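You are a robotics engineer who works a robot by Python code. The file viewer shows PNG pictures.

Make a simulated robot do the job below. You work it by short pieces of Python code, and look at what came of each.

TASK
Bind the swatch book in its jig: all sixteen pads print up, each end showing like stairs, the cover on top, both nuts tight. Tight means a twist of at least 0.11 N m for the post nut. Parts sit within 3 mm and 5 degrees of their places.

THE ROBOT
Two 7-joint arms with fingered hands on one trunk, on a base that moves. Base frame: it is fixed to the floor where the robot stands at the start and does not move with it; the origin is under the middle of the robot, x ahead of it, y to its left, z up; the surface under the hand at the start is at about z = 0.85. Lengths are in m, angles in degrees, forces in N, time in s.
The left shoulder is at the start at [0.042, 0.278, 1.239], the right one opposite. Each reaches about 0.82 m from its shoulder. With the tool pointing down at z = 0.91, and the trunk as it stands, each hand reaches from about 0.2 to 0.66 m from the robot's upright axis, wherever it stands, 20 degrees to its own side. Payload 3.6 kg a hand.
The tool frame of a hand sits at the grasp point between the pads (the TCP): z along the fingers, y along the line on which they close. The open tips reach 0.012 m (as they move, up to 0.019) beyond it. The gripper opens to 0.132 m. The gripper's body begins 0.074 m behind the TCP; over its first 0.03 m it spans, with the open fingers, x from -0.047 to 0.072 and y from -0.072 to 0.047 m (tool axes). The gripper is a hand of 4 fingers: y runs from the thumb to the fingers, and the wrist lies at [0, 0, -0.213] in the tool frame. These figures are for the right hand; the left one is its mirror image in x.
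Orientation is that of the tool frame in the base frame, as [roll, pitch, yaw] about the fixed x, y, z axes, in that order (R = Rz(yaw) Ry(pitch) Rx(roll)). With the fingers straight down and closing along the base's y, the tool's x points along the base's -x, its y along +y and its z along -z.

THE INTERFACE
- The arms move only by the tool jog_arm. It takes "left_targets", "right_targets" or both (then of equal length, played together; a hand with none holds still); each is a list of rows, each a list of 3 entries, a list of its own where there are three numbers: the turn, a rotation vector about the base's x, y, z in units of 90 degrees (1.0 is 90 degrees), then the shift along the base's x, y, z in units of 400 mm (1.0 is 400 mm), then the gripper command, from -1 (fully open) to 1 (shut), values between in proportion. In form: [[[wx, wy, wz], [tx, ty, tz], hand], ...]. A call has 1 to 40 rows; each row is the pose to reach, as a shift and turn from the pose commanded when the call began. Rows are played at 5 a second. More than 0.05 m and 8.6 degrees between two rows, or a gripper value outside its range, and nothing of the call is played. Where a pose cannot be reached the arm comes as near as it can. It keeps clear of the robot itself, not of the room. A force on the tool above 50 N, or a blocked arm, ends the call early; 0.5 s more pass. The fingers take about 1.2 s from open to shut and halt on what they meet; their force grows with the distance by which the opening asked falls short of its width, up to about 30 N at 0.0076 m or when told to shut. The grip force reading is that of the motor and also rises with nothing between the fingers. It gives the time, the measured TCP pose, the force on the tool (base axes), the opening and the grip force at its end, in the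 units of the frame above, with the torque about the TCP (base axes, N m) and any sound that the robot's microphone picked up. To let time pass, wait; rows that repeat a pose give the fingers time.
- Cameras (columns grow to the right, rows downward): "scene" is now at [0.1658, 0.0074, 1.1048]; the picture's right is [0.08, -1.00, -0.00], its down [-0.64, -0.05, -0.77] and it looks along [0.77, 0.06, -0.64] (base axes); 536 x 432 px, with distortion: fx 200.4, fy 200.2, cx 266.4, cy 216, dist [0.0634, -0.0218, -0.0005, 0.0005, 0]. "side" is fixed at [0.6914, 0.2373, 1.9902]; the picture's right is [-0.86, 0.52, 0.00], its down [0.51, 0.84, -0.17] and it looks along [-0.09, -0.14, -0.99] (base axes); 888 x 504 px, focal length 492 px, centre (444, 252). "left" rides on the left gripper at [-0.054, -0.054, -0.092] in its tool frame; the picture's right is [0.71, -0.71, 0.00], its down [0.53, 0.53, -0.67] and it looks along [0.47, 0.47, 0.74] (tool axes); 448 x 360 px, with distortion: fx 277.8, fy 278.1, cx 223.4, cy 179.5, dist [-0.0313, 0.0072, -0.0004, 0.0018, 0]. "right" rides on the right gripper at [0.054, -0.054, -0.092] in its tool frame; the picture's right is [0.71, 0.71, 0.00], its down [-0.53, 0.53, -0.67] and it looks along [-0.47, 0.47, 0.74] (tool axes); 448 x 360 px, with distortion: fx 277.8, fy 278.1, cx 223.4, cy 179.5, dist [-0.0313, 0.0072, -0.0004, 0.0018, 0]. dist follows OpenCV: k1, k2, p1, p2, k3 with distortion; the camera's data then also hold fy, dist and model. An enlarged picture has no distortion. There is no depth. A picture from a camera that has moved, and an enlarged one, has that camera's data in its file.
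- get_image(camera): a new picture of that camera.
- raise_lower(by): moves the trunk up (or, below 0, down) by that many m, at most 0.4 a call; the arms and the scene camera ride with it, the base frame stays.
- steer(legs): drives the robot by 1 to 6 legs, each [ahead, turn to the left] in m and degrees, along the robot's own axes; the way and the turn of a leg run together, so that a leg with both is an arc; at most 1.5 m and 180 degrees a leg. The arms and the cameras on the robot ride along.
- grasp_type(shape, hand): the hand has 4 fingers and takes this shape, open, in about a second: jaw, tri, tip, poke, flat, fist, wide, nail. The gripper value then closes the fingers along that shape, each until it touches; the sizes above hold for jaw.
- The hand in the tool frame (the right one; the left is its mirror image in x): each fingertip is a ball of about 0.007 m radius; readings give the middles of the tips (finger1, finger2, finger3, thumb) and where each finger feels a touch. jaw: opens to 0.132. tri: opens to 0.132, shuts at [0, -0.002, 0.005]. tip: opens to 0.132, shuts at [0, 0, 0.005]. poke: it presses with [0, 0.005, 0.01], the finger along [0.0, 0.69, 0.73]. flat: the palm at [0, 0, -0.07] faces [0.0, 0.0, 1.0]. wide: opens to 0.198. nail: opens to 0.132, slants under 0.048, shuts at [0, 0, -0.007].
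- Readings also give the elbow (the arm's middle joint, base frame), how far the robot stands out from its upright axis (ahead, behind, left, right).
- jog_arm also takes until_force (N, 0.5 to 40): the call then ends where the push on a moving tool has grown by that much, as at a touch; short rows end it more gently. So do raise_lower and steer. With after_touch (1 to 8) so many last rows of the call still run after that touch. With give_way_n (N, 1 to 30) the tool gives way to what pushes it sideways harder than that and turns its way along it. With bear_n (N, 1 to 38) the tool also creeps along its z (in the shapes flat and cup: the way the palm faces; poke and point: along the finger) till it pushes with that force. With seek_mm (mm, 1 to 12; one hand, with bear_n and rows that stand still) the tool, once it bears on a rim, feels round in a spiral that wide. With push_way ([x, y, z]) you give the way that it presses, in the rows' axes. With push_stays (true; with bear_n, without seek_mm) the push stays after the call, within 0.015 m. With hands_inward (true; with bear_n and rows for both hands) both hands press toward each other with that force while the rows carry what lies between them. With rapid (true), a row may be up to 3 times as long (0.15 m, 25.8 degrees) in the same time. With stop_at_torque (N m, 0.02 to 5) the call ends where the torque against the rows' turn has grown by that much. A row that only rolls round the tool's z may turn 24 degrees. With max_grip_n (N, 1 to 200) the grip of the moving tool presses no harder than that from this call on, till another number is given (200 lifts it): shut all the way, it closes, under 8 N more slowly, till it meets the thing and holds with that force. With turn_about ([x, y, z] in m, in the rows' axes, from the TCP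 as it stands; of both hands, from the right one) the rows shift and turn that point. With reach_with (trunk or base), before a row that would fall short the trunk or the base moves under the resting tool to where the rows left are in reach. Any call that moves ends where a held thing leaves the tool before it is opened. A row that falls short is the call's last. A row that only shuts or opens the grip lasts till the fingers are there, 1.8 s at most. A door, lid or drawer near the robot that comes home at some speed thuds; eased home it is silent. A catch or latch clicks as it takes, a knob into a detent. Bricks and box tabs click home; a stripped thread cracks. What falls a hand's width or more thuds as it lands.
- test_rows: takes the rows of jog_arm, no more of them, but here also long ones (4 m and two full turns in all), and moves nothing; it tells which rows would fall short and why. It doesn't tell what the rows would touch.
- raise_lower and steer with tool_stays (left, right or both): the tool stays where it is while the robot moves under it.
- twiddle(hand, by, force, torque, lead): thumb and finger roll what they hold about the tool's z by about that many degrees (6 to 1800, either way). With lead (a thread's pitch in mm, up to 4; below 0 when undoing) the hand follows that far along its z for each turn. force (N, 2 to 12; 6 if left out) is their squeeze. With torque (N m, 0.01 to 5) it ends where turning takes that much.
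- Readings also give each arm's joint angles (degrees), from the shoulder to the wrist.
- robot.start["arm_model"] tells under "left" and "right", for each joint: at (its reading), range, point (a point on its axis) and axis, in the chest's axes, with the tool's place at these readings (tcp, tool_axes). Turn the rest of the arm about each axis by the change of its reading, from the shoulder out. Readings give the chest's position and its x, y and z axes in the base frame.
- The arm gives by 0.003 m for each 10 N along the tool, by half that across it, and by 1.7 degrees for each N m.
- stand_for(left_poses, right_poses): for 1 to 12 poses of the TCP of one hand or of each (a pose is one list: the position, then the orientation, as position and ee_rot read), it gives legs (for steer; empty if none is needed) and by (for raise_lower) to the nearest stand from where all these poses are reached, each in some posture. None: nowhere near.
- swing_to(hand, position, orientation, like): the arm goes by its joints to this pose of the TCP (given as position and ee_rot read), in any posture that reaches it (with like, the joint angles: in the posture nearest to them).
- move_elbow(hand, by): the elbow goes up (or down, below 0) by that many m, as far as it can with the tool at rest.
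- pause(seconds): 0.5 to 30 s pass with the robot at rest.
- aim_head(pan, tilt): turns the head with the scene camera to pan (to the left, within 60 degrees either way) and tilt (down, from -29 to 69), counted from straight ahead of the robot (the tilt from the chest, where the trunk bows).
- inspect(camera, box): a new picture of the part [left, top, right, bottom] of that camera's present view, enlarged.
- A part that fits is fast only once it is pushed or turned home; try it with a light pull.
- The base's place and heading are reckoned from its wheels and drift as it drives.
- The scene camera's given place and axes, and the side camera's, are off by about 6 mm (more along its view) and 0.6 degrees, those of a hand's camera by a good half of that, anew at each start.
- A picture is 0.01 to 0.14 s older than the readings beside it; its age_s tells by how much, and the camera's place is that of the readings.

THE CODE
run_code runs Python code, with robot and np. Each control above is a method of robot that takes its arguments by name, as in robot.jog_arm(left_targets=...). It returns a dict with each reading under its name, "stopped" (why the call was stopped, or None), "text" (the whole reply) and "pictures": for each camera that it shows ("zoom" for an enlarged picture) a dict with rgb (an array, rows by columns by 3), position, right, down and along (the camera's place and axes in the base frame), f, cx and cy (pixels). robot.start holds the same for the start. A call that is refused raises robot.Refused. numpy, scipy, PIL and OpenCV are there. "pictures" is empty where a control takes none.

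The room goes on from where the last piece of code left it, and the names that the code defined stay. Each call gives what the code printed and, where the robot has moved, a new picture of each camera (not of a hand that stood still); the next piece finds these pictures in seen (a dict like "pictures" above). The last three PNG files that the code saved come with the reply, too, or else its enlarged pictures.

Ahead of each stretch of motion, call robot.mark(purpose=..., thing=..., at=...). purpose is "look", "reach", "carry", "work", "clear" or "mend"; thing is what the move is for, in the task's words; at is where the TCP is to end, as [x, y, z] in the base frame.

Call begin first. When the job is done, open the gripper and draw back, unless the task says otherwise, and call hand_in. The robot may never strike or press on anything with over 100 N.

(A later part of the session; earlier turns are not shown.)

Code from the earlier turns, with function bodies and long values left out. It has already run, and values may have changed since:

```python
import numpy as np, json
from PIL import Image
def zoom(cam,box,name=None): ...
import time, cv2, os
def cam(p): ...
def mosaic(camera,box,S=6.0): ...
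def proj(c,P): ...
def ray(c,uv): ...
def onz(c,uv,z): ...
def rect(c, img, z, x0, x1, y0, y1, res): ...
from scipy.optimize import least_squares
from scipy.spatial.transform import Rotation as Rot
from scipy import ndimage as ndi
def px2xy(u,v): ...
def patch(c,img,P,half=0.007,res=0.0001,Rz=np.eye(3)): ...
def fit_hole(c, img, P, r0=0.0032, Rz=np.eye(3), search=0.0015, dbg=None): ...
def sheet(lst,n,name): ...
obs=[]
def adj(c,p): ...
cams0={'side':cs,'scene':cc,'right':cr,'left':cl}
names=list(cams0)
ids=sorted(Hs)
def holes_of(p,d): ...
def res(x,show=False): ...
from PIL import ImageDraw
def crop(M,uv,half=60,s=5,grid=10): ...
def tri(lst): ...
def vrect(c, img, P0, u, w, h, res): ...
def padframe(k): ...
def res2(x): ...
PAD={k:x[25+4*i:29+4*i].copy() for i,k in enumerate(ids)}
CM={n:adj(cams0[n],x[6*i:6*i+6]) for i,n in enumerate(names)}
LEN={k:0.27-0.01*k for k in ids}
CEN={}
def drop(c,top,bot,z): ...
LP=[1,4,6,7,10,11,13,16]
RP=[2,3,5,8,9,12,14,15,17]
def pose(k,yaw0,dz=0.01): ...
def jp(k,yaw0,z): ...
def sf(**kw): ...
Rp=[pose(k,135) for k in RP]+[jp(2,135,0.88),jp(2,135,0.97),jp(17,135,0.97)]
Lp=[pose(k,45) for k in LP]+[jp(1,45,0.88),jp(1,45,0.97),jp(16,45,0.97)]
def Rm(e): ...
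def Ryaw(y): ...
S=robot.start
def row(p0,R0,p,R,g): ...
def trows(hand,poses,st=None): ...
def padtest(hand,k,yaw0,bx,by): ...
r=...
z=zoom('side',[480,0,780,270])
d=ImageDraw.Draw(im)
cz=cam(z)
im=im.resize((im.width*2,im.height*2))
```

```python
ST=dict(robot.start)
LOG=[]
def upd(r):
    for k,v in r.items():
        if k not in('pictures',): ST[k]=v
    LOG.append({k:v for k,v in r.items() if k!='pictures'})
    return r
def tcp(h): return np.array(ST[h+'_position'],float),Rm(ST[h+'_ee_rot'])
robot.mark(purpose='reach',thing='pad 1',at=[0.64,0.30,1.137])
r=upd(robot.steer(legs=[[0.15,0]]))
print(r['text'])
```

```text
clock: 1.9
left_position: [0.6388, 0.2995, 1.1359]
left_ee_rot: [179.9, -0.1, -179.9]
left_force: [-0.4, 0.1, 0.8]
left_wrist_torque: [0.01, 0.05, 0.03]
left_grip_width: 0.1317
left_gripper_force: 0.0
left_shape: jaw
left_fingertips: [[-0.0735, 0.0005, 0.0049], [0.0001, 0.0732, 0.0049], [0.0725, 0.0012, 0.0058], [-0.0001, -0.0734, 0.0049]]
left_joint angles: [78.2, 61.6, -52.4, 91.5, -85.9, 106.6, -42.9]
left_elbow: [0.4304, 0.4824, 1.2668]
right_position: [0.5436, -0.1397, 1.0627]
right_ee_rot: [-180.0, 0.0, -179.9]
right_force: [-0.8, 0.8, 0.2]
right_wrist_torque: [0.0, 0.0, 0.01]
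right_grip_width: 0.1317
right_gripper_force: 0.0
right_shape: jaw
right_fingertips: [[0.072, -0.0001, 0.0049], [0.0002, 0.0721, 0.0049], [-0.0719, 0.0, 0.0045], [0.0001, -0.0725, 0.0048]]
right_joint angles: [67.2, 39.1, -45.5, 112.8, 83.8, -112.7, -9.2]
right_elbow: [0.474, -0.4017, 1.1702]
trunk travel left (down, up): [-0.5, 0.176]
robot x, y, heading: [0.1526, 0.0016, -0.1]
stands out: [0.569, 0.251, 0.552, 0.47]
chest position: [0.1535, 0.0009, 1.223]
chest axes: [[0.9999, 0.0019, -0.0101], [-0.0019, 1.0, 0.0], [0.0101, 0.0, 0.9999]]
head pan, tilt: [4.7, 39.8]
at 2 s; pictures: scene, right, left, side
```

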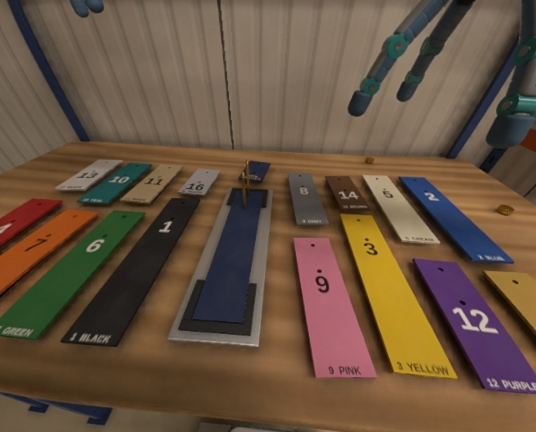

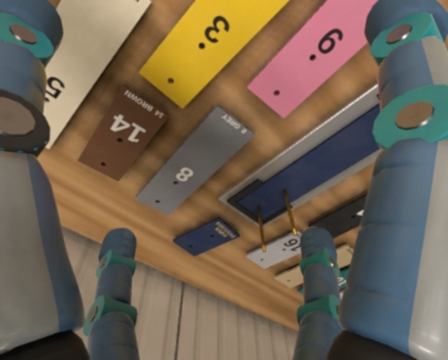

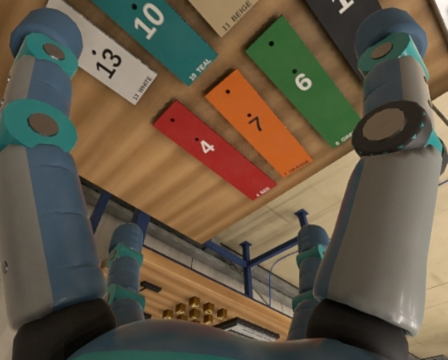

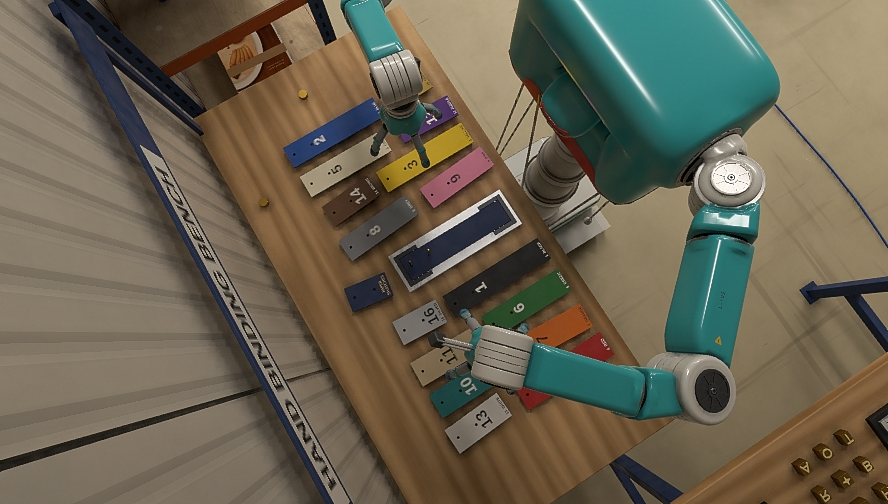

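```python
SZ={'side':(888,504),'scene':(536,432),'left':(448,360),'right':(448,360)}
BASEP={n:robot.start['pictures'][n] for n in SZ}
class View:
    def __init__(s,name,S=6.0):
        s.name=name; s.S=S; s.tiles=[]
        p=robot.get_image(camera=name)['pictures'][name]; s.full=p
        R=np.array([p['right'],p['down'],p['along']],float); U,_,Vt=np.linalg.svd(R); 
        s.C0=np.array(p['position'],float); s.R0=U@Vt
        s.C=s.C0.copy(); s.R=s.R0.copy()
        s.tcp={h:tcp(h) for h in('left','right')}
    def norm(s,P):
        q=(np.asarray(P,float)-s.C)@s.R.T; return q[...,:2]/q[...,2:3],q[...,2]
    def raw(s,n):
        p=BASEP[s.name]; x,y=n[...,0],n[...,1]
        if 'dist' in p:
            k1,k2,p1,p2,k3=p['dist']; r2=x*x+y*y; g=1+k1*r2+k2*r2*r2
            x,y=x*g+2*p1*x*y+p2*(r2+2*x*x),y*g+p1*(r2+2*y*y)+2*p2*x*y
        return np.stack([p['cx']+p['f']*x,p['cy']+p.get('fy',p['f'])*y],-1)
    def inview(s,P,m=4):
        n,z=s.norm(P); uv=s.raw(n); W,H=SZ[s.name]
        return (z>0.02)&(np.abs(n).max(-1)<1.5)&(uv[...,0]>m)&(uv[...,0]<W-m)&(uv[...,1]>m)&(uv[...,1]<H-m)
    def tile(s,Ps):
        n,z=s.norm(np.asarray(Ps).reshape(-1,3))
        for t in s.tiles:
            uv=n*t['f']+[t['cx'],t['cy']]; h,w=t['rgb'].shape[:2]
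            if (uv>2).all() and (uv[:,0]<w-3).all() and (uv[:,1]<h-3).all(): return t
        uv=s.raw(n); W,H=SZ[s.name]; w,h=W/s.S,H/s.S
        e=uv.max(0)-uv.min(0); k=max(1,(e[0]+6)/w,(e[1]+6)/h); w,h=min(W,int(w*k)),min(H,int(h*k))
        c=(uv.max(0)+uv.min(0))/2
        l=int(np.clip(c[0]-w/2,0,W-w)); t_=int(np.clip(c[1]-h/2,0,H-h))
        t=zoom(s.name,[l,t_,l+w,t_+h]); s.tiles.append(t); return t
    def c(s,t): return dict(C=s.C,R=s.R,f=t['f'],cx=t['cx'],cy=t['cy'])
    def hole(s,P,Rz=np.eye(3),search=0.002,dbg=None):
        box=P+np.array([[a,b,0] for a in(-.007,.007) for b in(-.007,.007)])@Rz.T
        if not s.inview(box,0).all(): return None
        t=s.tile(box); Pw,r,e=fit_hole(s.c(t),t['rgb'],P,0.00325,Rz,search,dbg)
        return dict(n=s.norm(Pw)[0],P=Pw,r=r,e=e,f=t['f'])
def setpose(v,p):  # correction in the camera's own axes
    v.C=v.C0+v.R0.T@p[:3]; v.R=Rot.from_rotvec(p[3:]).as_matrix()@v.R0
def getpose(v): return np.r_[v.R0@(v.C-v.C0),Rot.from_matrix(v.R@v.R0.T).as_rotvec()]
MOUNT={}
for n in names:
    R0=cams0[n]['R']; MOUNT[n]=np.r_[R0@(CM[n]['C']-cams0[n]['C']),Rot.from_matrix(CM[n]['R']@R0.T).as_rotvec()]
ONTABLE=set(ids)
def locate(v,keys=None,search=0.003,dbg=None,pri=(0.003,0.5),verbose=True):
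    O=[]
    for k in (keys or sorted(ONTABLE)):
        for j,P in enumerate(holes_of(PAD[k],0.048)):
            o=v.hole(P,search=search,dbg=dbg)
            if o and abs(o['r']-0.00325)<0.00018 and o['e']<0.00006: O.append((k,j,P,o))
    p0=getpose(v)
    def f(p):
        setpose(v,p)
        return np.r_[np.concatenate([(v.norm(P)[0]-o['n'])*o['f']/0.3 for k,j,P,o in O]+[[]]),(p-p0)[:3]/pri[0],(p-p0)[3:]/np.radians(pri[1])]
    so=least_squares(f,p0,x_scale=0.001,loss='cauchy',f_scale=2.0); r=f(so.x)[:-6]*0.3
    v.obs=[(k,j,o['n'],o['f']) for i,(k,j,P,o) in enumerate(O) if np.abs(r[2*i:2*i+2]).max()<1.0]
    v.cov=np.linalg.inv(so.jac.T@so.jac)
    if verbose: print(v.name,'holes',len(v.obs),'/',len(O),'med px',np.round(np.median(np.abs(r)),2) if len(r) else None,'shift',np.round(v.R0.T@(so.x-p0)[:3]*1e3,2),'turn',np.round(-np.degrees(v.R0.T@(so.x-p0)[3:]),2),'sd',np.round(np.sqrt(np.diag(v.cov))[:3]*1e3,2))
    return v
def newview(n,S=6.0):
    v=View(n,S); setpose(v,MOUNT[n]); return v
VIEWS=[]; dbg=[]
for n in ['scene','right','left']:
    v=newview(n); locate(v,dbg=dbg); VIEWS.append(v)
    if n!='scene':
        p,R=v.tcp[n]; print('cam in tool',(R.inv().apply(v.C0-p)*1e3).round(2))
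        p0=np.array(robot.start[n+'_position']); print('   at start',(Rm(robot.start[n+'_ee_rot']).inv().apply(cams0[n]['C']-p0)*1e3).round(2),'moved',((v.C0-cams0[n]['C'])*1e3).round(2))
    else: print('moved',((v.C0-cams0[n]['C'])*1e3).round(2))
sheet(dbg,12,'a.png')
```

```text
scene holes 32 / 32 med px 0.09 shift [-0.71 -0.38  0.03] turn [-0.    0.02  0.02] sd [0.07 0.08 0.03]
moved [149.6   0.6   0.2]
right holes 15 / 15 med px 0.11 shift [-0.44  0.21  0.19] turn [0.03 0.18 0.05] sd [0.12 0.11 0.05]
cam in tool [ 53.4  -55.61 -92.2 ]
   at start [ 53.5 -53.6 -90.8] moved [149.6   0.4   0.2]
left holes 7 / 7 med px 0.13 shift [-1.86 -1.9  -1.28] turn [ 0.1  -0.07 -0.05] sd [0.89 0.51 0.2 ]
cam in tool [-55.14 -55.14 -91.49]
   at start [-55.3  -55.64 -90.1 ] moved [149.1   1.3   0.6]
at 2 s; pictures: a.png
```

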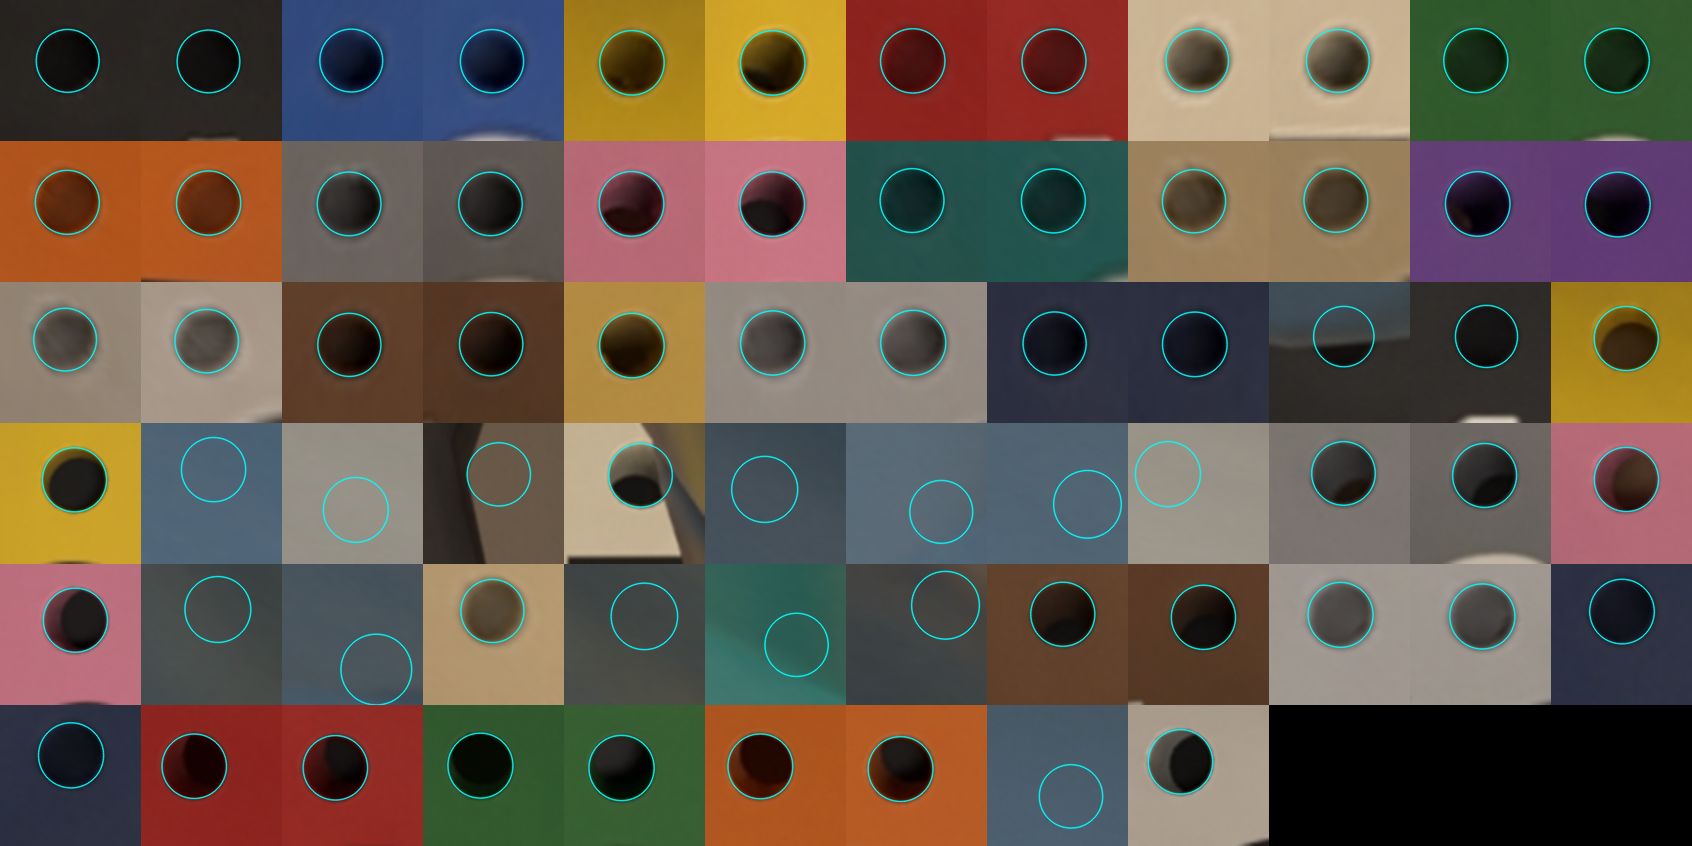

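```python
GR={'left':-1.0,'right':-1.0}
def gw(w): return 1-2*w/0.132
# nominal camera mounts in the tool frame
cth=0.7443; sth=np.sqrt(1-cth**2); q=np.sqrt(.5)
RCT={'right':np.array([[q,q,0],[-cth*q,cth*q,-sth],[-sth*q,sth*q,cth]]),'left':np.array([[q,-q,0],[cth*q,cth*q,-sth],[sth*q,sth*q,cth]])}
PCT={'right':np.array([0.0543,-0.0543,-0.0916]),'left':np.array([-0.0543,-0.0543,-0.0916])}
def tool_from(h,C0,R0):
    Rt=R0.T@RCT[h]; return C0-Rt@PCT[h],Rot.from_matrix(Rt)
def now(h):
    p=robot.get_image(camera=h)['pictures'][h]
    R=np.array([p['right'],p['down'],p['along']],float); U,_,Vt=np.linalg.svd(R)
    return tool_from(h,np.array(p['position']),U@Vt)
def plan(h,wps,v=0.2,w=38.,start=None,ramp=0.5,gs=1.2,vend=0):
    # wps: (pos, Rot or None, grip or None, blend radius[, speed of the leg]); gives dense states and times
    p0,R0=start or now(h)
    X=[np.r_[p0,0,0,0,GR[h]]]; B=[0]; V=[v]
    for wp in wps:
        p,R,g,b=wp[:4]
        X.append(np.r_[p,X[-1][3:6] if R is None else (R*R0.inv()).as_rotvec(degrees=True),X[-1][6] if g is None else g]); B.append(b); V.append(wp[4] if len(wp)>4 else v)
    D=[X[0]]; DV=[V[1]]
    def line(a,b,vv):
        for t in np.linspace(0,1,60)[1:]: D.append(a+(b-a)*t); DV.append(vv)
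    for i in range(1,len(X)):
        if i<len(X)-1 and B[i]>0:
            la=np.linalg.norm((X[i]-X[i-1])[:3]); lb=np.linalg.norm((X[i+1]-X[i])[:3])
            fa=min(B[i]/max(la,1e-6),0.5 if B[i-1]>0 else 0.95); fb=min(B[i]/max(lb,1e-6),0.5 if B[i+1]>0 else 0.95)
            a=X[i]+(X[i-1]-X[i])*fa; b=X[i]+(X[i+1]-X[i])*fb
            line(D[-1],a,V[i])
            for t in np.linspace(0,1,40)[1:]: D.append((1-t)**2*a+2*t*(1-t)*X[i]+t*t*b); DV.append(V[i]+(V[i+1]-V[i])*t)
        else: line(D[-1],X[i],V[i])
    D=np.array(D); d=np.diff(D,axis=0)
    dt=np.maximum.reduce([np.linalg.norm(d[:,:3],axis=1)/np.array(DV[1:]),np.linalg.norm(d[:,3:6],axis=1)/w,np.abs(d[:,6])/gs])+1e-9
    s=np.r_[0,np.cumsum(dt)]; Ttot=s[-1]; rp=min(ramp,Ttot); n=max(1,int(np.ceil((Ttot+rp)/0.2)))
    tt=np.linspace(0,Ttot+rp,2001); vel=np.minimum(1,np.minimum(tt,Ttot+rp-tt)/rp); u=np.cumsum(vel); u=u/u[-1]*Ttot
    us=np.interp(np.arange(1,n+1)/n*(Ttot+rp),tt,u); us[-1]=Ttot
    Y=np.stack([np.interp(us,s,D[:,j]) for j in range(7)],1)
    return [[list(map(float,y[3:6]/90)),list(map(float,(y[:3]-p0)/0.4)),float(np.clip(y[6],-1,1))] for y in Y]
def brief(r,hs=('left','right')):
    print('t',r.get('clock'),'stopped:',r['stopped'],[ (k,r[k]) for k in r if 'sound' in k or 'hear' in k or 'touch' in k or 'short' in k])
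    for h in hs:
        print(' ',h,r[h+'_position'],r[h+'_ee_rot'],'F',r[h+'_force'],'T',r[h+'_wrist_torque'],'w',r[h+'_grip_width'],'gf',r[h+'_gripper_force'])
    known=('clock','left_','right_','trunk travel','robot x','stands out','chest','head pan')
    ex=[l for l in r['text'].split('\n') if not l.startswith(known)]
    if ex: print('  >>',ex)
def play(left=None,right=None,quiet=False,**kw):
    n=max(len(left or []),len(right or [])); a={}
    for h,rw in(('left',left),('right',right)):
        if rw: a[h+'_targets']=rw+[rw[-1]]*(n-len(rw))
    r=upd(robot.jog_arm(**a,**kw))
    for h,rw in(('left',left),('right',right)):
        if rw: GR[h]=rw[-1][2]
    if not quiet: brief(r,[h for h,rw in(('left',left),('right',right)) if rw])
    return r
YAW0={'left':-135.,'right':135.}
def padR(h,k): return Ryaw(YAW0[h]+np.degrees(PAD[k][3]))
WOPEN=0.102
u1=padframe(1)[1]
pl=CEN[1]+0.012*u1+[0,0,0.06]; pr=CEN[2]+[0,0,0.10]
L=plan('left',[(pl+[0,0,0.05],padR('left',1),gw(WOPEN),0.04),(pl,None,None,0)])
R=plan('right',[(pr,padR('right',2),gw(WOPEN),0)])
print(len(L),len(R))
robot.mark(purpose='reach',thing='pad 1',at=list(map(float,pl)))
r=play(L,R); print(r['text'])
for h in('left','right'):
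    p,R_=now(h); print(h,p.round(4),R_.as_euler('xyz',degrees=True).round(2))
print(pl,pr)
```

```text
10 9
t 5.0 stopped: None []
  left [0.5236, 0.1886, 0.9271] [179.8, -0.2, -135.1] F [0.2, -0.4, -0.8] T [-0.06, 0.0, -0.01] w 0.1004 gf 0.0
  right [0.6621, -0.3157, 0.9665] [-180.0, -0.2, 135.3] F [0.5, -0.4, 1.0] T [0.0, -0.02, 0.01] w 0.0976 gf 0.1
  >> ["left joints allow a turn about the tool's z of: [210.0, -150.0]", "right joints allow a turn about the tool's z of: [180.0, -160.0]"]
clock: 5.0
left_position: [0.5236, 0.1886, 0.9271]
left_ee_rot: [179.8, -0.2, -135.1]
left_force: [0.2, -0.4, -0.8]
left_wrist_torque: [-0.06, 0.0, -0.01]
left_grip_width: 0.1004
left_gripper_force: 0.0
left_shape: jaw
left_fingertips: [[-0.0581, -0.001, 0.0054], [0.0004, 0.057, 0.0062], [0.058, -0.0006, 0.006], [-0.0002, -0.0578, 0.0049]]
left_joint angles: [63.7, 52.3, -70.4, 118.4, -104.2, 86.1, 32.8]
left_elbow: [0.4366, 0.4607, 1.1688]
right_position: [0.6621, -0.3157, 0.9665]
right_ee_rot: [-180.0, -0.2, 135.3]
right_force: [0.5, -0.4, 1.0]
right_wrist_torque: [0.0, -0.02, 0.01]
right_grip_width: 0.0976
right_gripper_force: 0.1
right_shape: jaw
right_fingertips: [[0.0587, 0.0, 0.0047], [-0.0004, 0.058, 0.0043], [-0.0575, -0.0003, 0.0054], [0.0005, -0.057, 0.005]]
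right_joint angles: [61.0, 56.3, -55.0, 87.3, 79.7, -92.1, -4.9]
right_elbow: [0.4227, -0.4796, 1.1752]
left joints allow a turn about the tool's z of: [210.0, -150.0]
right joints allow a turn about the tool's z of: [180.0, -160.0]
trunk travel left (down, up): [-0.5, 0.176]
robot x, y, heading: [0.1522, 0.0016, -0.1]
stands out: [0.568, 0.25, 0.523, 0.554]
chest position: [0.1526, 0.0007, 1.2193]
chest axes: [[0.9999, 0.0019, -0.0114], [-0.0019, 1.0, 0.0], [0.0114, 0.0, 0.9999]]
head pan, tilt: [4.7, 39.8]
left [0.5241 0.1885 0.927 ] [ 1.7979e+02 -1.4000e-01 -1.3505e+02]
right [ 0.6625 -0.316   0.968 ] [179.94  -0.18 135.34]
[0.52602944 0.1885464  0.92568546] [ 0.66116572 -0.31612563  0.9655541 ]
at 5 s; pictures: scene, right, left, side
```

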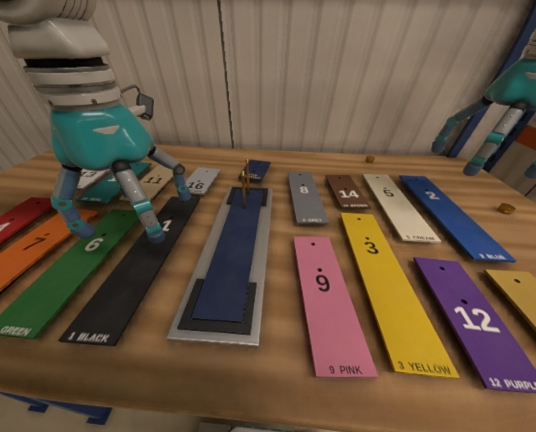

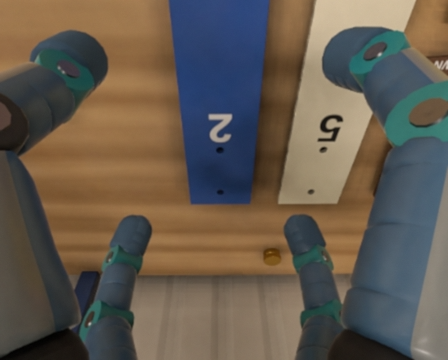

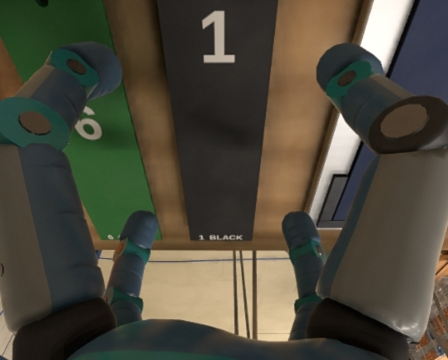

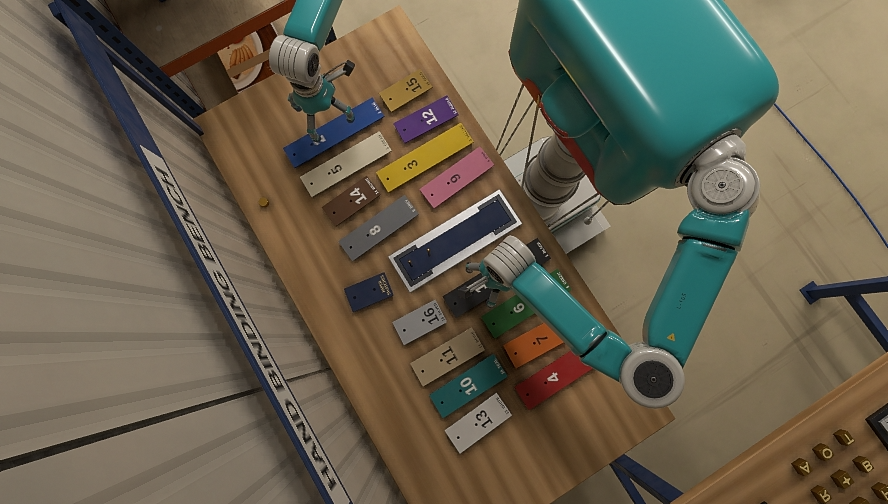

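```python
from scipy.signal import find_peaks
WID=0.058
def padpose(k): return PAD[k][:3].copy(),Rot.from_euler('z',PAD[k][3]).as_matrix()
def edge_samples(L,step=0.005):
    out=[]
    for a in np.arange(0.013,0.016-L+0.002,-step):
        out+= [(np.array([a,WID/2,0]),np.array([0,1.,0])),(np.array([a,-WID/2,0]),np.array([0,-1.,0]))]
    for b in np.linspace(-0.026,0.026,14):
        out+= [(np.array([0.016,b,0]),np.array([1.,0,0])),(np.array([0.016-L,b,0]),np.array([-1.,0,0]))]
    return out
def scan(v,P,n,t,search,along=0.001):
    a=np.arange(-search-0.0008,search+0.0008,0.00005); b=np.linspace(-along,along,9)
    W=P+a[:,None,None]*n+b[None,:,None]*t
    cs_=W[[0,0,-1,-1],[0,-1,0,-1]]
    if not v.inview(cs_,1).all(): return None
    tl=v.tile(cs_); uv=proj(v.c(tl),W).astype(np.float32)
    pr=cv2.remap(tl['rgb'],uv[...,0],uv[...,1],cv2.INTER_LINEAR).astype(np.float32).mean(1)
    mpp=abs(a[-1]-a[0])/np.linalg.norm(uv[-1,4]-uv[0,4])   # m per pixel
    pr=np.sqrt(pr+4)*16
    g=np.linalg.norm(ndi.gaussian_filter1d(pr,max(1.0,0.7*mpp/0.00005),axis=0,order=1),axis=1)*mpp/0.00005
    pk=[i for i in find_peaks(g,height=1.2,prominence=0.8)[0] if abs(a[i])<=search]
    o=[]
    for i in pk:
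        d=0.5*(g[i-1]-g[i+1])/(g[i-1]-2*g[i]+g[i+1]); o.append((a[i]+d*0.00005,g[i]))
    return o,tl['f'],mpp
def pad_obs(v,P,R,L,search,useholes=True,dbg=None):
    E=[]; H=[]
    for m,n in edge_samples(L):
        Pw=P+R@m; nw=R@n; t=np.cross(R[:,2],nw)
        vis=(v.C-Pw)@nw>0     # this side face is seen, so the top edge is the inner of two
        s=scan(v,Pw,nw,t,search)
        if not s or not s[0]: continue
        o,f,mpp=s; gm=max(g for a,g in o); o=[(a,g) for a,g in o if g>(0.15 if vis else 0.4)*gm]
        if vis: a=min(o,key=lambda q:abs(q[0]))[0]
        else: a=min(o,key=lambda q:abs(q[0])/search-0.7*q[1]/gm)[0]
        E.append((m,np.cross([0,0,1.],n),v.norm(Pw+a*nw)[0],f,0.5 if vis else 1.0))
    if useholes:
        for m in(np.zeros(3),np.array([-0.048,0,0])):
            o=v.hole(P+R@m,R,min(0.003,max(search,0.001)),dbg)
            if o and abs(o['r']-0.00325)<0.00018 and o['e']<0.00006: H.append((m,o['n'],o['f']))
    return E,H
def pad_res(v,P,R,E,H):
    r=[]
    if E:
        m=np.array([e[0] for e in E]); t=np.array([e[1] for e in E]); n=np.array([e[2] for e in E]); w=np.array([e[3]*e[4] for e in E])
        a=v.norm(P+m@R.T)[0]; b=v.norm(P+(m+0.001*t)@R.T)[0]; d=b-a; d/=np.linalg.norm(d,axis=1,keepdims=True)
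        r.append(((n-a)[:,0]*d[:,1]-(n-a)[:,1]*d[:,0])*w)
    for m,n,f in H: r.append((v.norm(P+R@m)[0]-n)*f*3)
    return np.concatenate(r+[[]])
def fit_pad(vs,P,R,L,searches=(0.004,0.002,0.0008,0.0005),pri=(0.005,3,3),verbose=True,dbg=None):
    P0,R0=P.copy(),R.copy(); p=np.zeros(6)
    def pose(p): return P0+p[:3],Rot.from_rotvec(p[3:]).as_matrix()@R0
    for s in searches:
        OB=[pad_obs(v,*pose(p),L,s,dbg=dbg if s==searches[-1] else None) for v in vs]
        def f(p): return np.r_[np.concatenate([pad_res(v,*pose(p),*o) for v,o in zip(vs,OB)])/0.5,p[:3]/pri[0],p[3:5]/np.radians(pri[1]),p[5]/np.radians(pri[2])]
        for fs in ((20,6,2) if s>0.0015 else (3,1.5)):
            so=least_squares(f,p,x_scale=0.001,loss='cauchy',f_scale=fs); p=so.x
    P,R=pose(p); sd=np.sqrt(np.diag(np.linalg.inv(so.jac.T@so.jac)))
    for v,o in zip(vs,OB):
        r=pad_res(v,P,R,*o); ne=len(o[0]); v.last=([e for e,q in zip(o[0],r) if abs(q)<1.2],[h for i,h in enumerate(o[1]) if np.abs(r[ne+2*i:ne+2*i+2]).max()<4]); v.lastbad=[e for e,q in zip(o[0],r) if abs(q)>=1.2]
        if verbose: print('  ',v.name,'edges',len(v.last[0]),'/',ne,'holes',len(v.last[1]),'/',len(o[1]),'med',np.round(np.median(np.abs(r)),2) if len(r) else None)
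    if verbose: print('   pad',(P*1e3).round(2),'rpy',Rot.from_matrix(R).as_euler('xyz',degrees=True).round(2),'sd',(sd[:3]*1e3).round(2),np.degrees(sd[3:]).round(2))
    return P,R
def show(v,k=2):
    im=cv2.resize(v.full['rgb'],None,fx=k,fy=k,interpolation=cv2.INTER_CUBIC)
    for lst,col in((v.last[0],(0,255,0)),(v.lastbad,(255,0,0))):
        for e in lst: cv2.circle(im,tuple(((v.raw(e[2])+0.5)*k-0.5).round().astype(int).tolist()),1,col,-1)
    for h in v.last[1]: cv2.circle(im,tuple(((v.raw(h[1])+0.5)*k-0.5).round().astype(int).tolist()),2,(0,255,255),-1)
    return im
t=time.time()
vl=newview('left',4); vr=newview('right',4); vs=newview('scene')
print('left'); Pl,Rl=fit_pad([vl],*padpose(1),LEN[1]); print('   map',(PAD[1][:3]*1e3).round(2),np.degrees(PAD[1][3]))
print('right'); Pr,Rr=fit_pad([vr],*padpose(2),LEN[2]); print('   map',(PAD[2][:3]*1e3).round(2),np.degrees(PAD[2][3]))
sheet([show(vl),show(vr)],2,'a.png')
locate(vs)
print(time.time()-t)
```

```text
left
   left edges 83 / 83 holes 0 / 0 med 0.06
   pad [629.61 190.41 866.28] rpy [-0.06  0.02  0.31] sd [0.21 0.04 0.15] [0.25 0.06 0.01]
   map [628.03 188.98 865.69] 0.24560833838966445
right
   right edges 81 / 81 holes 2 / 2 med 0.08
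   pad [ 771.86 -314.3   866.77] rpy [-0.04 -0.17  0.24] sd [0.07 0.03 0.08] [0.16 0.04 0.01]
   map [ 770.16 -315.62  865.55] 0.26654169096492947
scene holes 26 / 26 med px 0.1 shift [-0.83 -0.41  0.03] turn [0.   0.01 0.02] sd [0.08 0.09 0.03]
22.92751908302307
at 5 s; pictures: a.png
```

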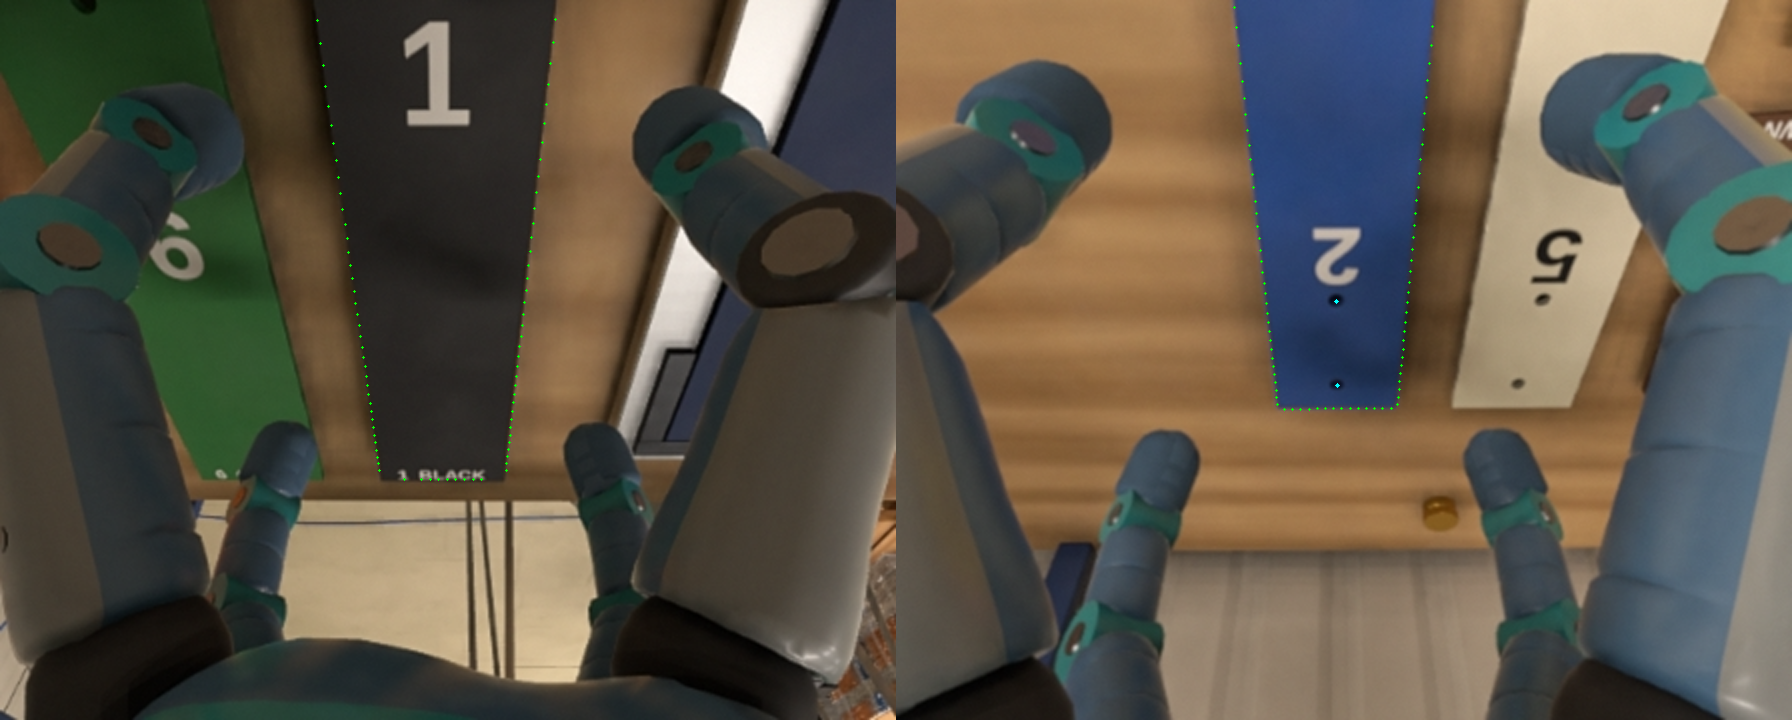

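```python
class V0:  # a stored view
    def __init__(s,name,C0,R0,stand):
        U,_,Vt=np.linalg.svd(R0); s.name=name; s.C0=np.array(C0); s.R0=U@Vt; s.stand=stand; s.obs=[]; s.edges={}
    norm=View.norm
ALL=[]
for n in names:
    v=V0(n,cams0[n]['C'],cams0[n]['R'],0); c=cams0[n]
    v.obs=[(k,j,(uv-[c['cx'],c['cy']])/c['f'],c['f']) for nm,k,j,uv,e in obs if nm==n]; ALL.append(v)
def keep(v,edges=None,stand=1):
    w=V0(v.name,v.C0,v.R0,stand); w.obs=list(getattr(v,'obs',[])); w.edges=edges or {}; ALL.append(w); return w
for v in VIEWS: keep(v)
keep(vs)
el={1:vl.last[0]}; er={2:vr.last[0]}
# further pads in the hand pictures
fit_pad([vl],*padpose(6),LEN[6],pri=(0.003,0.3,0.3)); 
locate(vl); locate(vr)
keep(vl,el); keep(vr,er)
def bundle(verbose=True):
    nv=len(ALL)
    x0=np.r_[np.concatenate([MOUNT[n] for n in names]),np.concatenate([PAD[k] for k in ids]),STAND0,np.zeros(6*nv)]
    def unpack(x):
        M={n:x[6*i:6*i+6] for i,n in enumerate(names)}; P={k:x[24+4*i:28+4*i] for i,k in enumerate(ids)}; s0=x[92:95]
        for i,v in enumerate(ALL):
            setpose(v,M[v.name]+x[95+6*i:101+6*i])
            if v.stand==0 and v.name!='side':
                Rz=Rot.from_euler('z',s0[2]).as_matrix(); v.C=Rz@v.C+[s0[0],s0[1],0]; v.R=v.R@Rz.T
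        return M,P,s0
    def f(x):
        M,P,s0=unpack(x); r=[]
        HP={k:holes_of(P[k],0.048) for k in ids}
        for v in ALL:
            if v.obs: r.append(((v.norm(np.array([HP[k][j] for k,j,n,f_ in v.obs]))[0]-np.array([o[2] for o in v.obs]))*np.array([o[3] for o in v.obs])[:,None]/0.2).ravel())
            for k,E in v.edges.items(): r.append(pad_res(v,P[k][:3],Rot.from_euler('z',P[k][3]).as_matrix(),E,[])/0.8)
        for n in names:
            s=1 if n in('side','scene') else 0.55
            r+=[M[n][:3]/(np.array([0.004,0.004,0.008])*s),M[n][3:]/np.radians(0.4*s)]
        zs=np.array([P[k][2] for k in ids if k!=17]); r.append((zs-zs.mean())/0.00005)
        r.append(s0/[0.002,0.002,0.003])
        d=x[95:].reshape(-1,6); r.append((d/np.r_[[0.0002]*3,[np.radians(0.04)]*3]).ravel())
        return np.concatenate(r)
    so=least_squares(f,x0,x_scale=0.001,loss='soft_l1',f_scale=2); M,P,s0=unpack(so.x)
    sd=np.sqrt(np.diag(np.linalg.inv(so.jac.T@so.jac)))
    if verbose:
        for i,n in enumerate(names): print(n,(M[n][:3]*1e3).round(2),np.degrees(M[n][3:]).round(2),'sd',(sd[6*i:6*i+3]*1e3).round(2))
        print('stand0',s0.round(5),'pad1',(P[1]*1e3).round(2),'moved',((P[1]-PAD[1])*1e3).round(2),'sd',(sd[24:27]*1e3).round(2))
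        for i,v in enumerate(ALL): print('  ',v.name,v.stand,(so.x[95+6*i:98+6*i]*1e3).round(2),np.degrees(so.x[98+6*i:101+6*i]).round(3))
    return M,P,s0
STAND0=np.zeros(3)
def accept(M,P,s0):
    global STAND0,POST,NUT
    STAND0=s0.copy()
    for n in names: MOUNT[n]=M[n].copy()
    for k in ids:
        PAD[k]=P[k].copy(); p,u,v=padframe(k); CEN[k]=p-(LEN[k]/2-0.016)*u
    c0={v.name:dict(cams0[v.name],C=v.C,R=v.R) for v in ALL[:4]}
    POST={}
    for nm,l in {'far':[('side',(1016,1267.3)),('scene',(1505,78)),('right',(605,1155.5))],'near':[('side',(1130.3,1198.2)),('scene',(1490,120.7)),('right',(688.3,1111))],'base':[('side',(1029.7,1297)),('scene',(1507.3,261.5)),('right',(619.3,986.5))]}.items():
        POST[nm]=tri([(c0[n],uv) for n,uv in l])[0]
    print({k:(v*1e3).round(2) for k,v in POST.items()})
t=time.time(); res_=bundle(); accept(*res_); print(time.time()-t)
def tips_overlay(v,h,k=1,S=3):
    p,R=tool_from(h,*( (vl.C0,vl.R0) if h=='left' else (vr.C0,vr.R0)))
    w=(WOPEN/2+0.007); tips=p+R.apply([[w,0,.005],[0,w,.005],[-w,0,.005],[0,-w,.005]]); out=[]
    for T_ in tips:
        t=v.tile(T_+np.array([[a,b,c] for a in(-.008,.008) for b in(-.008,.008) for c in(-.008,.008)])); c=v.c(t); uv=proj(c,T_)
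        d=T_-v.C; d/=np.linalg.norm(d); a=np.cross(d,[0,0,1.]); a/=np.linalg.norm(a); b=np.cross(d,a)
        g=np.arange(-0.018,0.018,0.0001); A,B=np.meshgrid(g,g); uv=proj(c,T_+A[...,None]*a+B[...,None]*b).astype(np.float32)
        im=cv2.remap(t['rgb'],uv[...,0],uv[...,1],cv2.INTER_CUBIC); cv2.circle(im,(180,180),70,(255,255,0),1,cv2.LINE_AA); out.append(im)
    return out
for v in(vl,vr,vs): setpose(v,MOUNT[v.name])
sheet(tips_overlay(vs,'left')+tips_overlay(vl,'left')+tips_overlay(vr,'right')+tips_overlay(vs,'right'),4,'a.png')
```

```text
left edges 51 / 56 holes 0 / 0 med 0.06
   pad [584.57 275.15 862.04] rpy [-0.82  2.72  1.29] sd [0.62 0.18 0.4 ] [0.18 0.18 0.09]
left holes 0 / 0 med px None shift [0. 0. 0.] turn [-0. -0. -0.] sd [3. 3. 3.]
right holes 4 / 4 med px 0.04 shift [-1.18 -1.66 -1.31] turn [0.07 0.07 0.05] sd [0.54 0.52 0.24]
side [ 2.44 -1.44 -0.19] [-0.06 -0.06 -0.13] sd [0.91 0.7  1.98]
scene [ 4.94 -3.49  2.95] [ 0.24 -0.84  0.67] sd [0.45 1.55 1.3 ]
right [ 2.21 -0.66  9.25] [-0.16 -0.32 -0.1 ] sd [0.38 1.33 1.5 ]
left [ 2.44  1.3  -0.83] [ 0.09 -0.03  0.31] sd [0.47 1.38 1.55]
stand0 [ 8.5e-04 -6.0e-05 -1.7e-04] pad1 [629.18 189.81 865.56   7.39] moved [ 1.15  0.83 -0.13  3.1 ] sd [0.56 0.38 1.98]
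   side 0 [ 0.01 -0.   -0.  ] [-0.001 -0.001 -0.001]
   scene 0 [-0.03  0.04 -0.01] [-0.006 -0.005 -0.   ]
   right 0 [-0.11 -0.04 -0.24] [0.08  0.042 0.019]
   left 0 [-0.2   0.12 -0.04] [0.024 0.032 0.058]
   scene 1 [ 0.02 -0.05  0.05] [ 0.007 -0.001  0.003]
   right 1 [ 0.13  0.41 -0.  ] [-0.007 -0.076 -0.036]
   left 1 [ 0.15 -0.23  0.13] [-0.029 -0.032 -0.033]
   scene 1 [ 0.03  0.   -0.04] [0.001 0.    0.003]
   left 1 [ 0.05  0.1  -0.09] [ 0.007 -0.001 -0.008]
   right 1 [ 0.   -0.31  0.26] [-0.074  0.009  0.011]
{'far': array([669.98,  64.94, 944.69]), 'near': array([622.09,  64.69, 944.64]), 'base': array([670.03,  64.95, 866.76])}
4.9187891483306885
at 5 s; pictures: a.png
```

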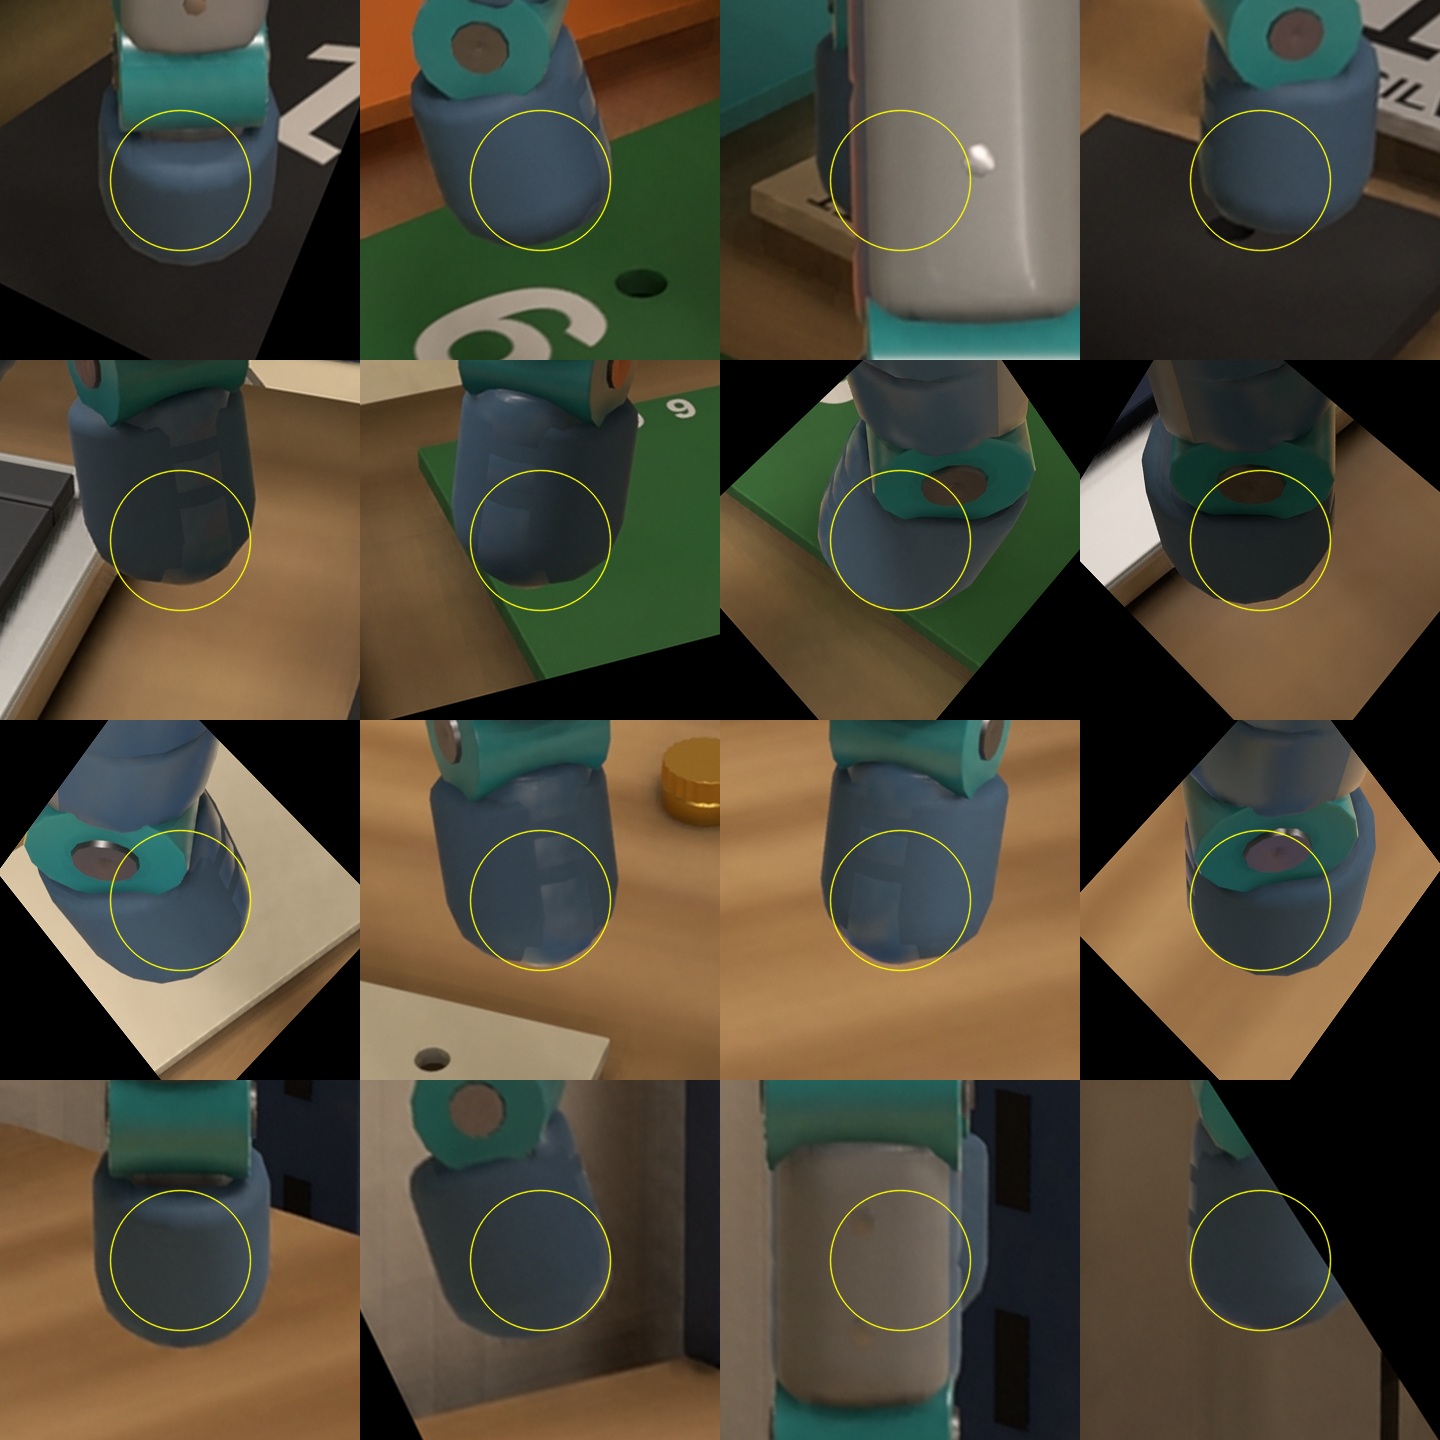

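```python
def fl(p): return [float(round(t,4)) for t in p]
g1=CEN[1]+0.012*padframe(1)[1]+[0,0,0.004]
robot.mark(purpose='reach',thing='pad 1',at=fl(g1))
r=play(left=plan('left',[(g1,padR('left',1),None,0)],v=0.07),until_force=4)
p,R_=now('left'); print(((p-g1)*1e3).round(2),(R_*padR('left',1).inv()).as_rotvec(degrees=True).round(2))
vl=newview('left',4); Pl,Rl=fit_pad([vl],*padpose(1),LEN[1]); print('   map',(PAD[1][:3]*1e3).round(2),np.degrees(PAD[1][3]))
z=zoom('scene',[40,180,200,310])
Image.fromarray(z['rgb']).resize((1072,864)).save('a.png')
```

```text
t 7.9 stopped: None []
  left [0.5279, 0.1894, 0.8694] [179.9, -0.1, -134.2] F [-0.8, -0.3, 0.1] T [0.04, 0.02, 0.02] w 0.1004 gf 0.0
  >> ["left joints allow a turn about the tool's z of: [210.0, -160.0]"]
[ 1.92 -1.01 -0.03] [ 0.03 -0.05  0.33]
   left edges 94 / 94 holes 1 / 1 med 0.08
   pad [629.15 188.41 865.98] rpy [-0.07 -0.06  0.4 ] sd [0.01 0.01 0.04] [0.07 0.01 0.01]
   map [629.18 189.81 865.56] 0.4231560599149396
at 8 s; pictures: scene, left, side, a.png
```

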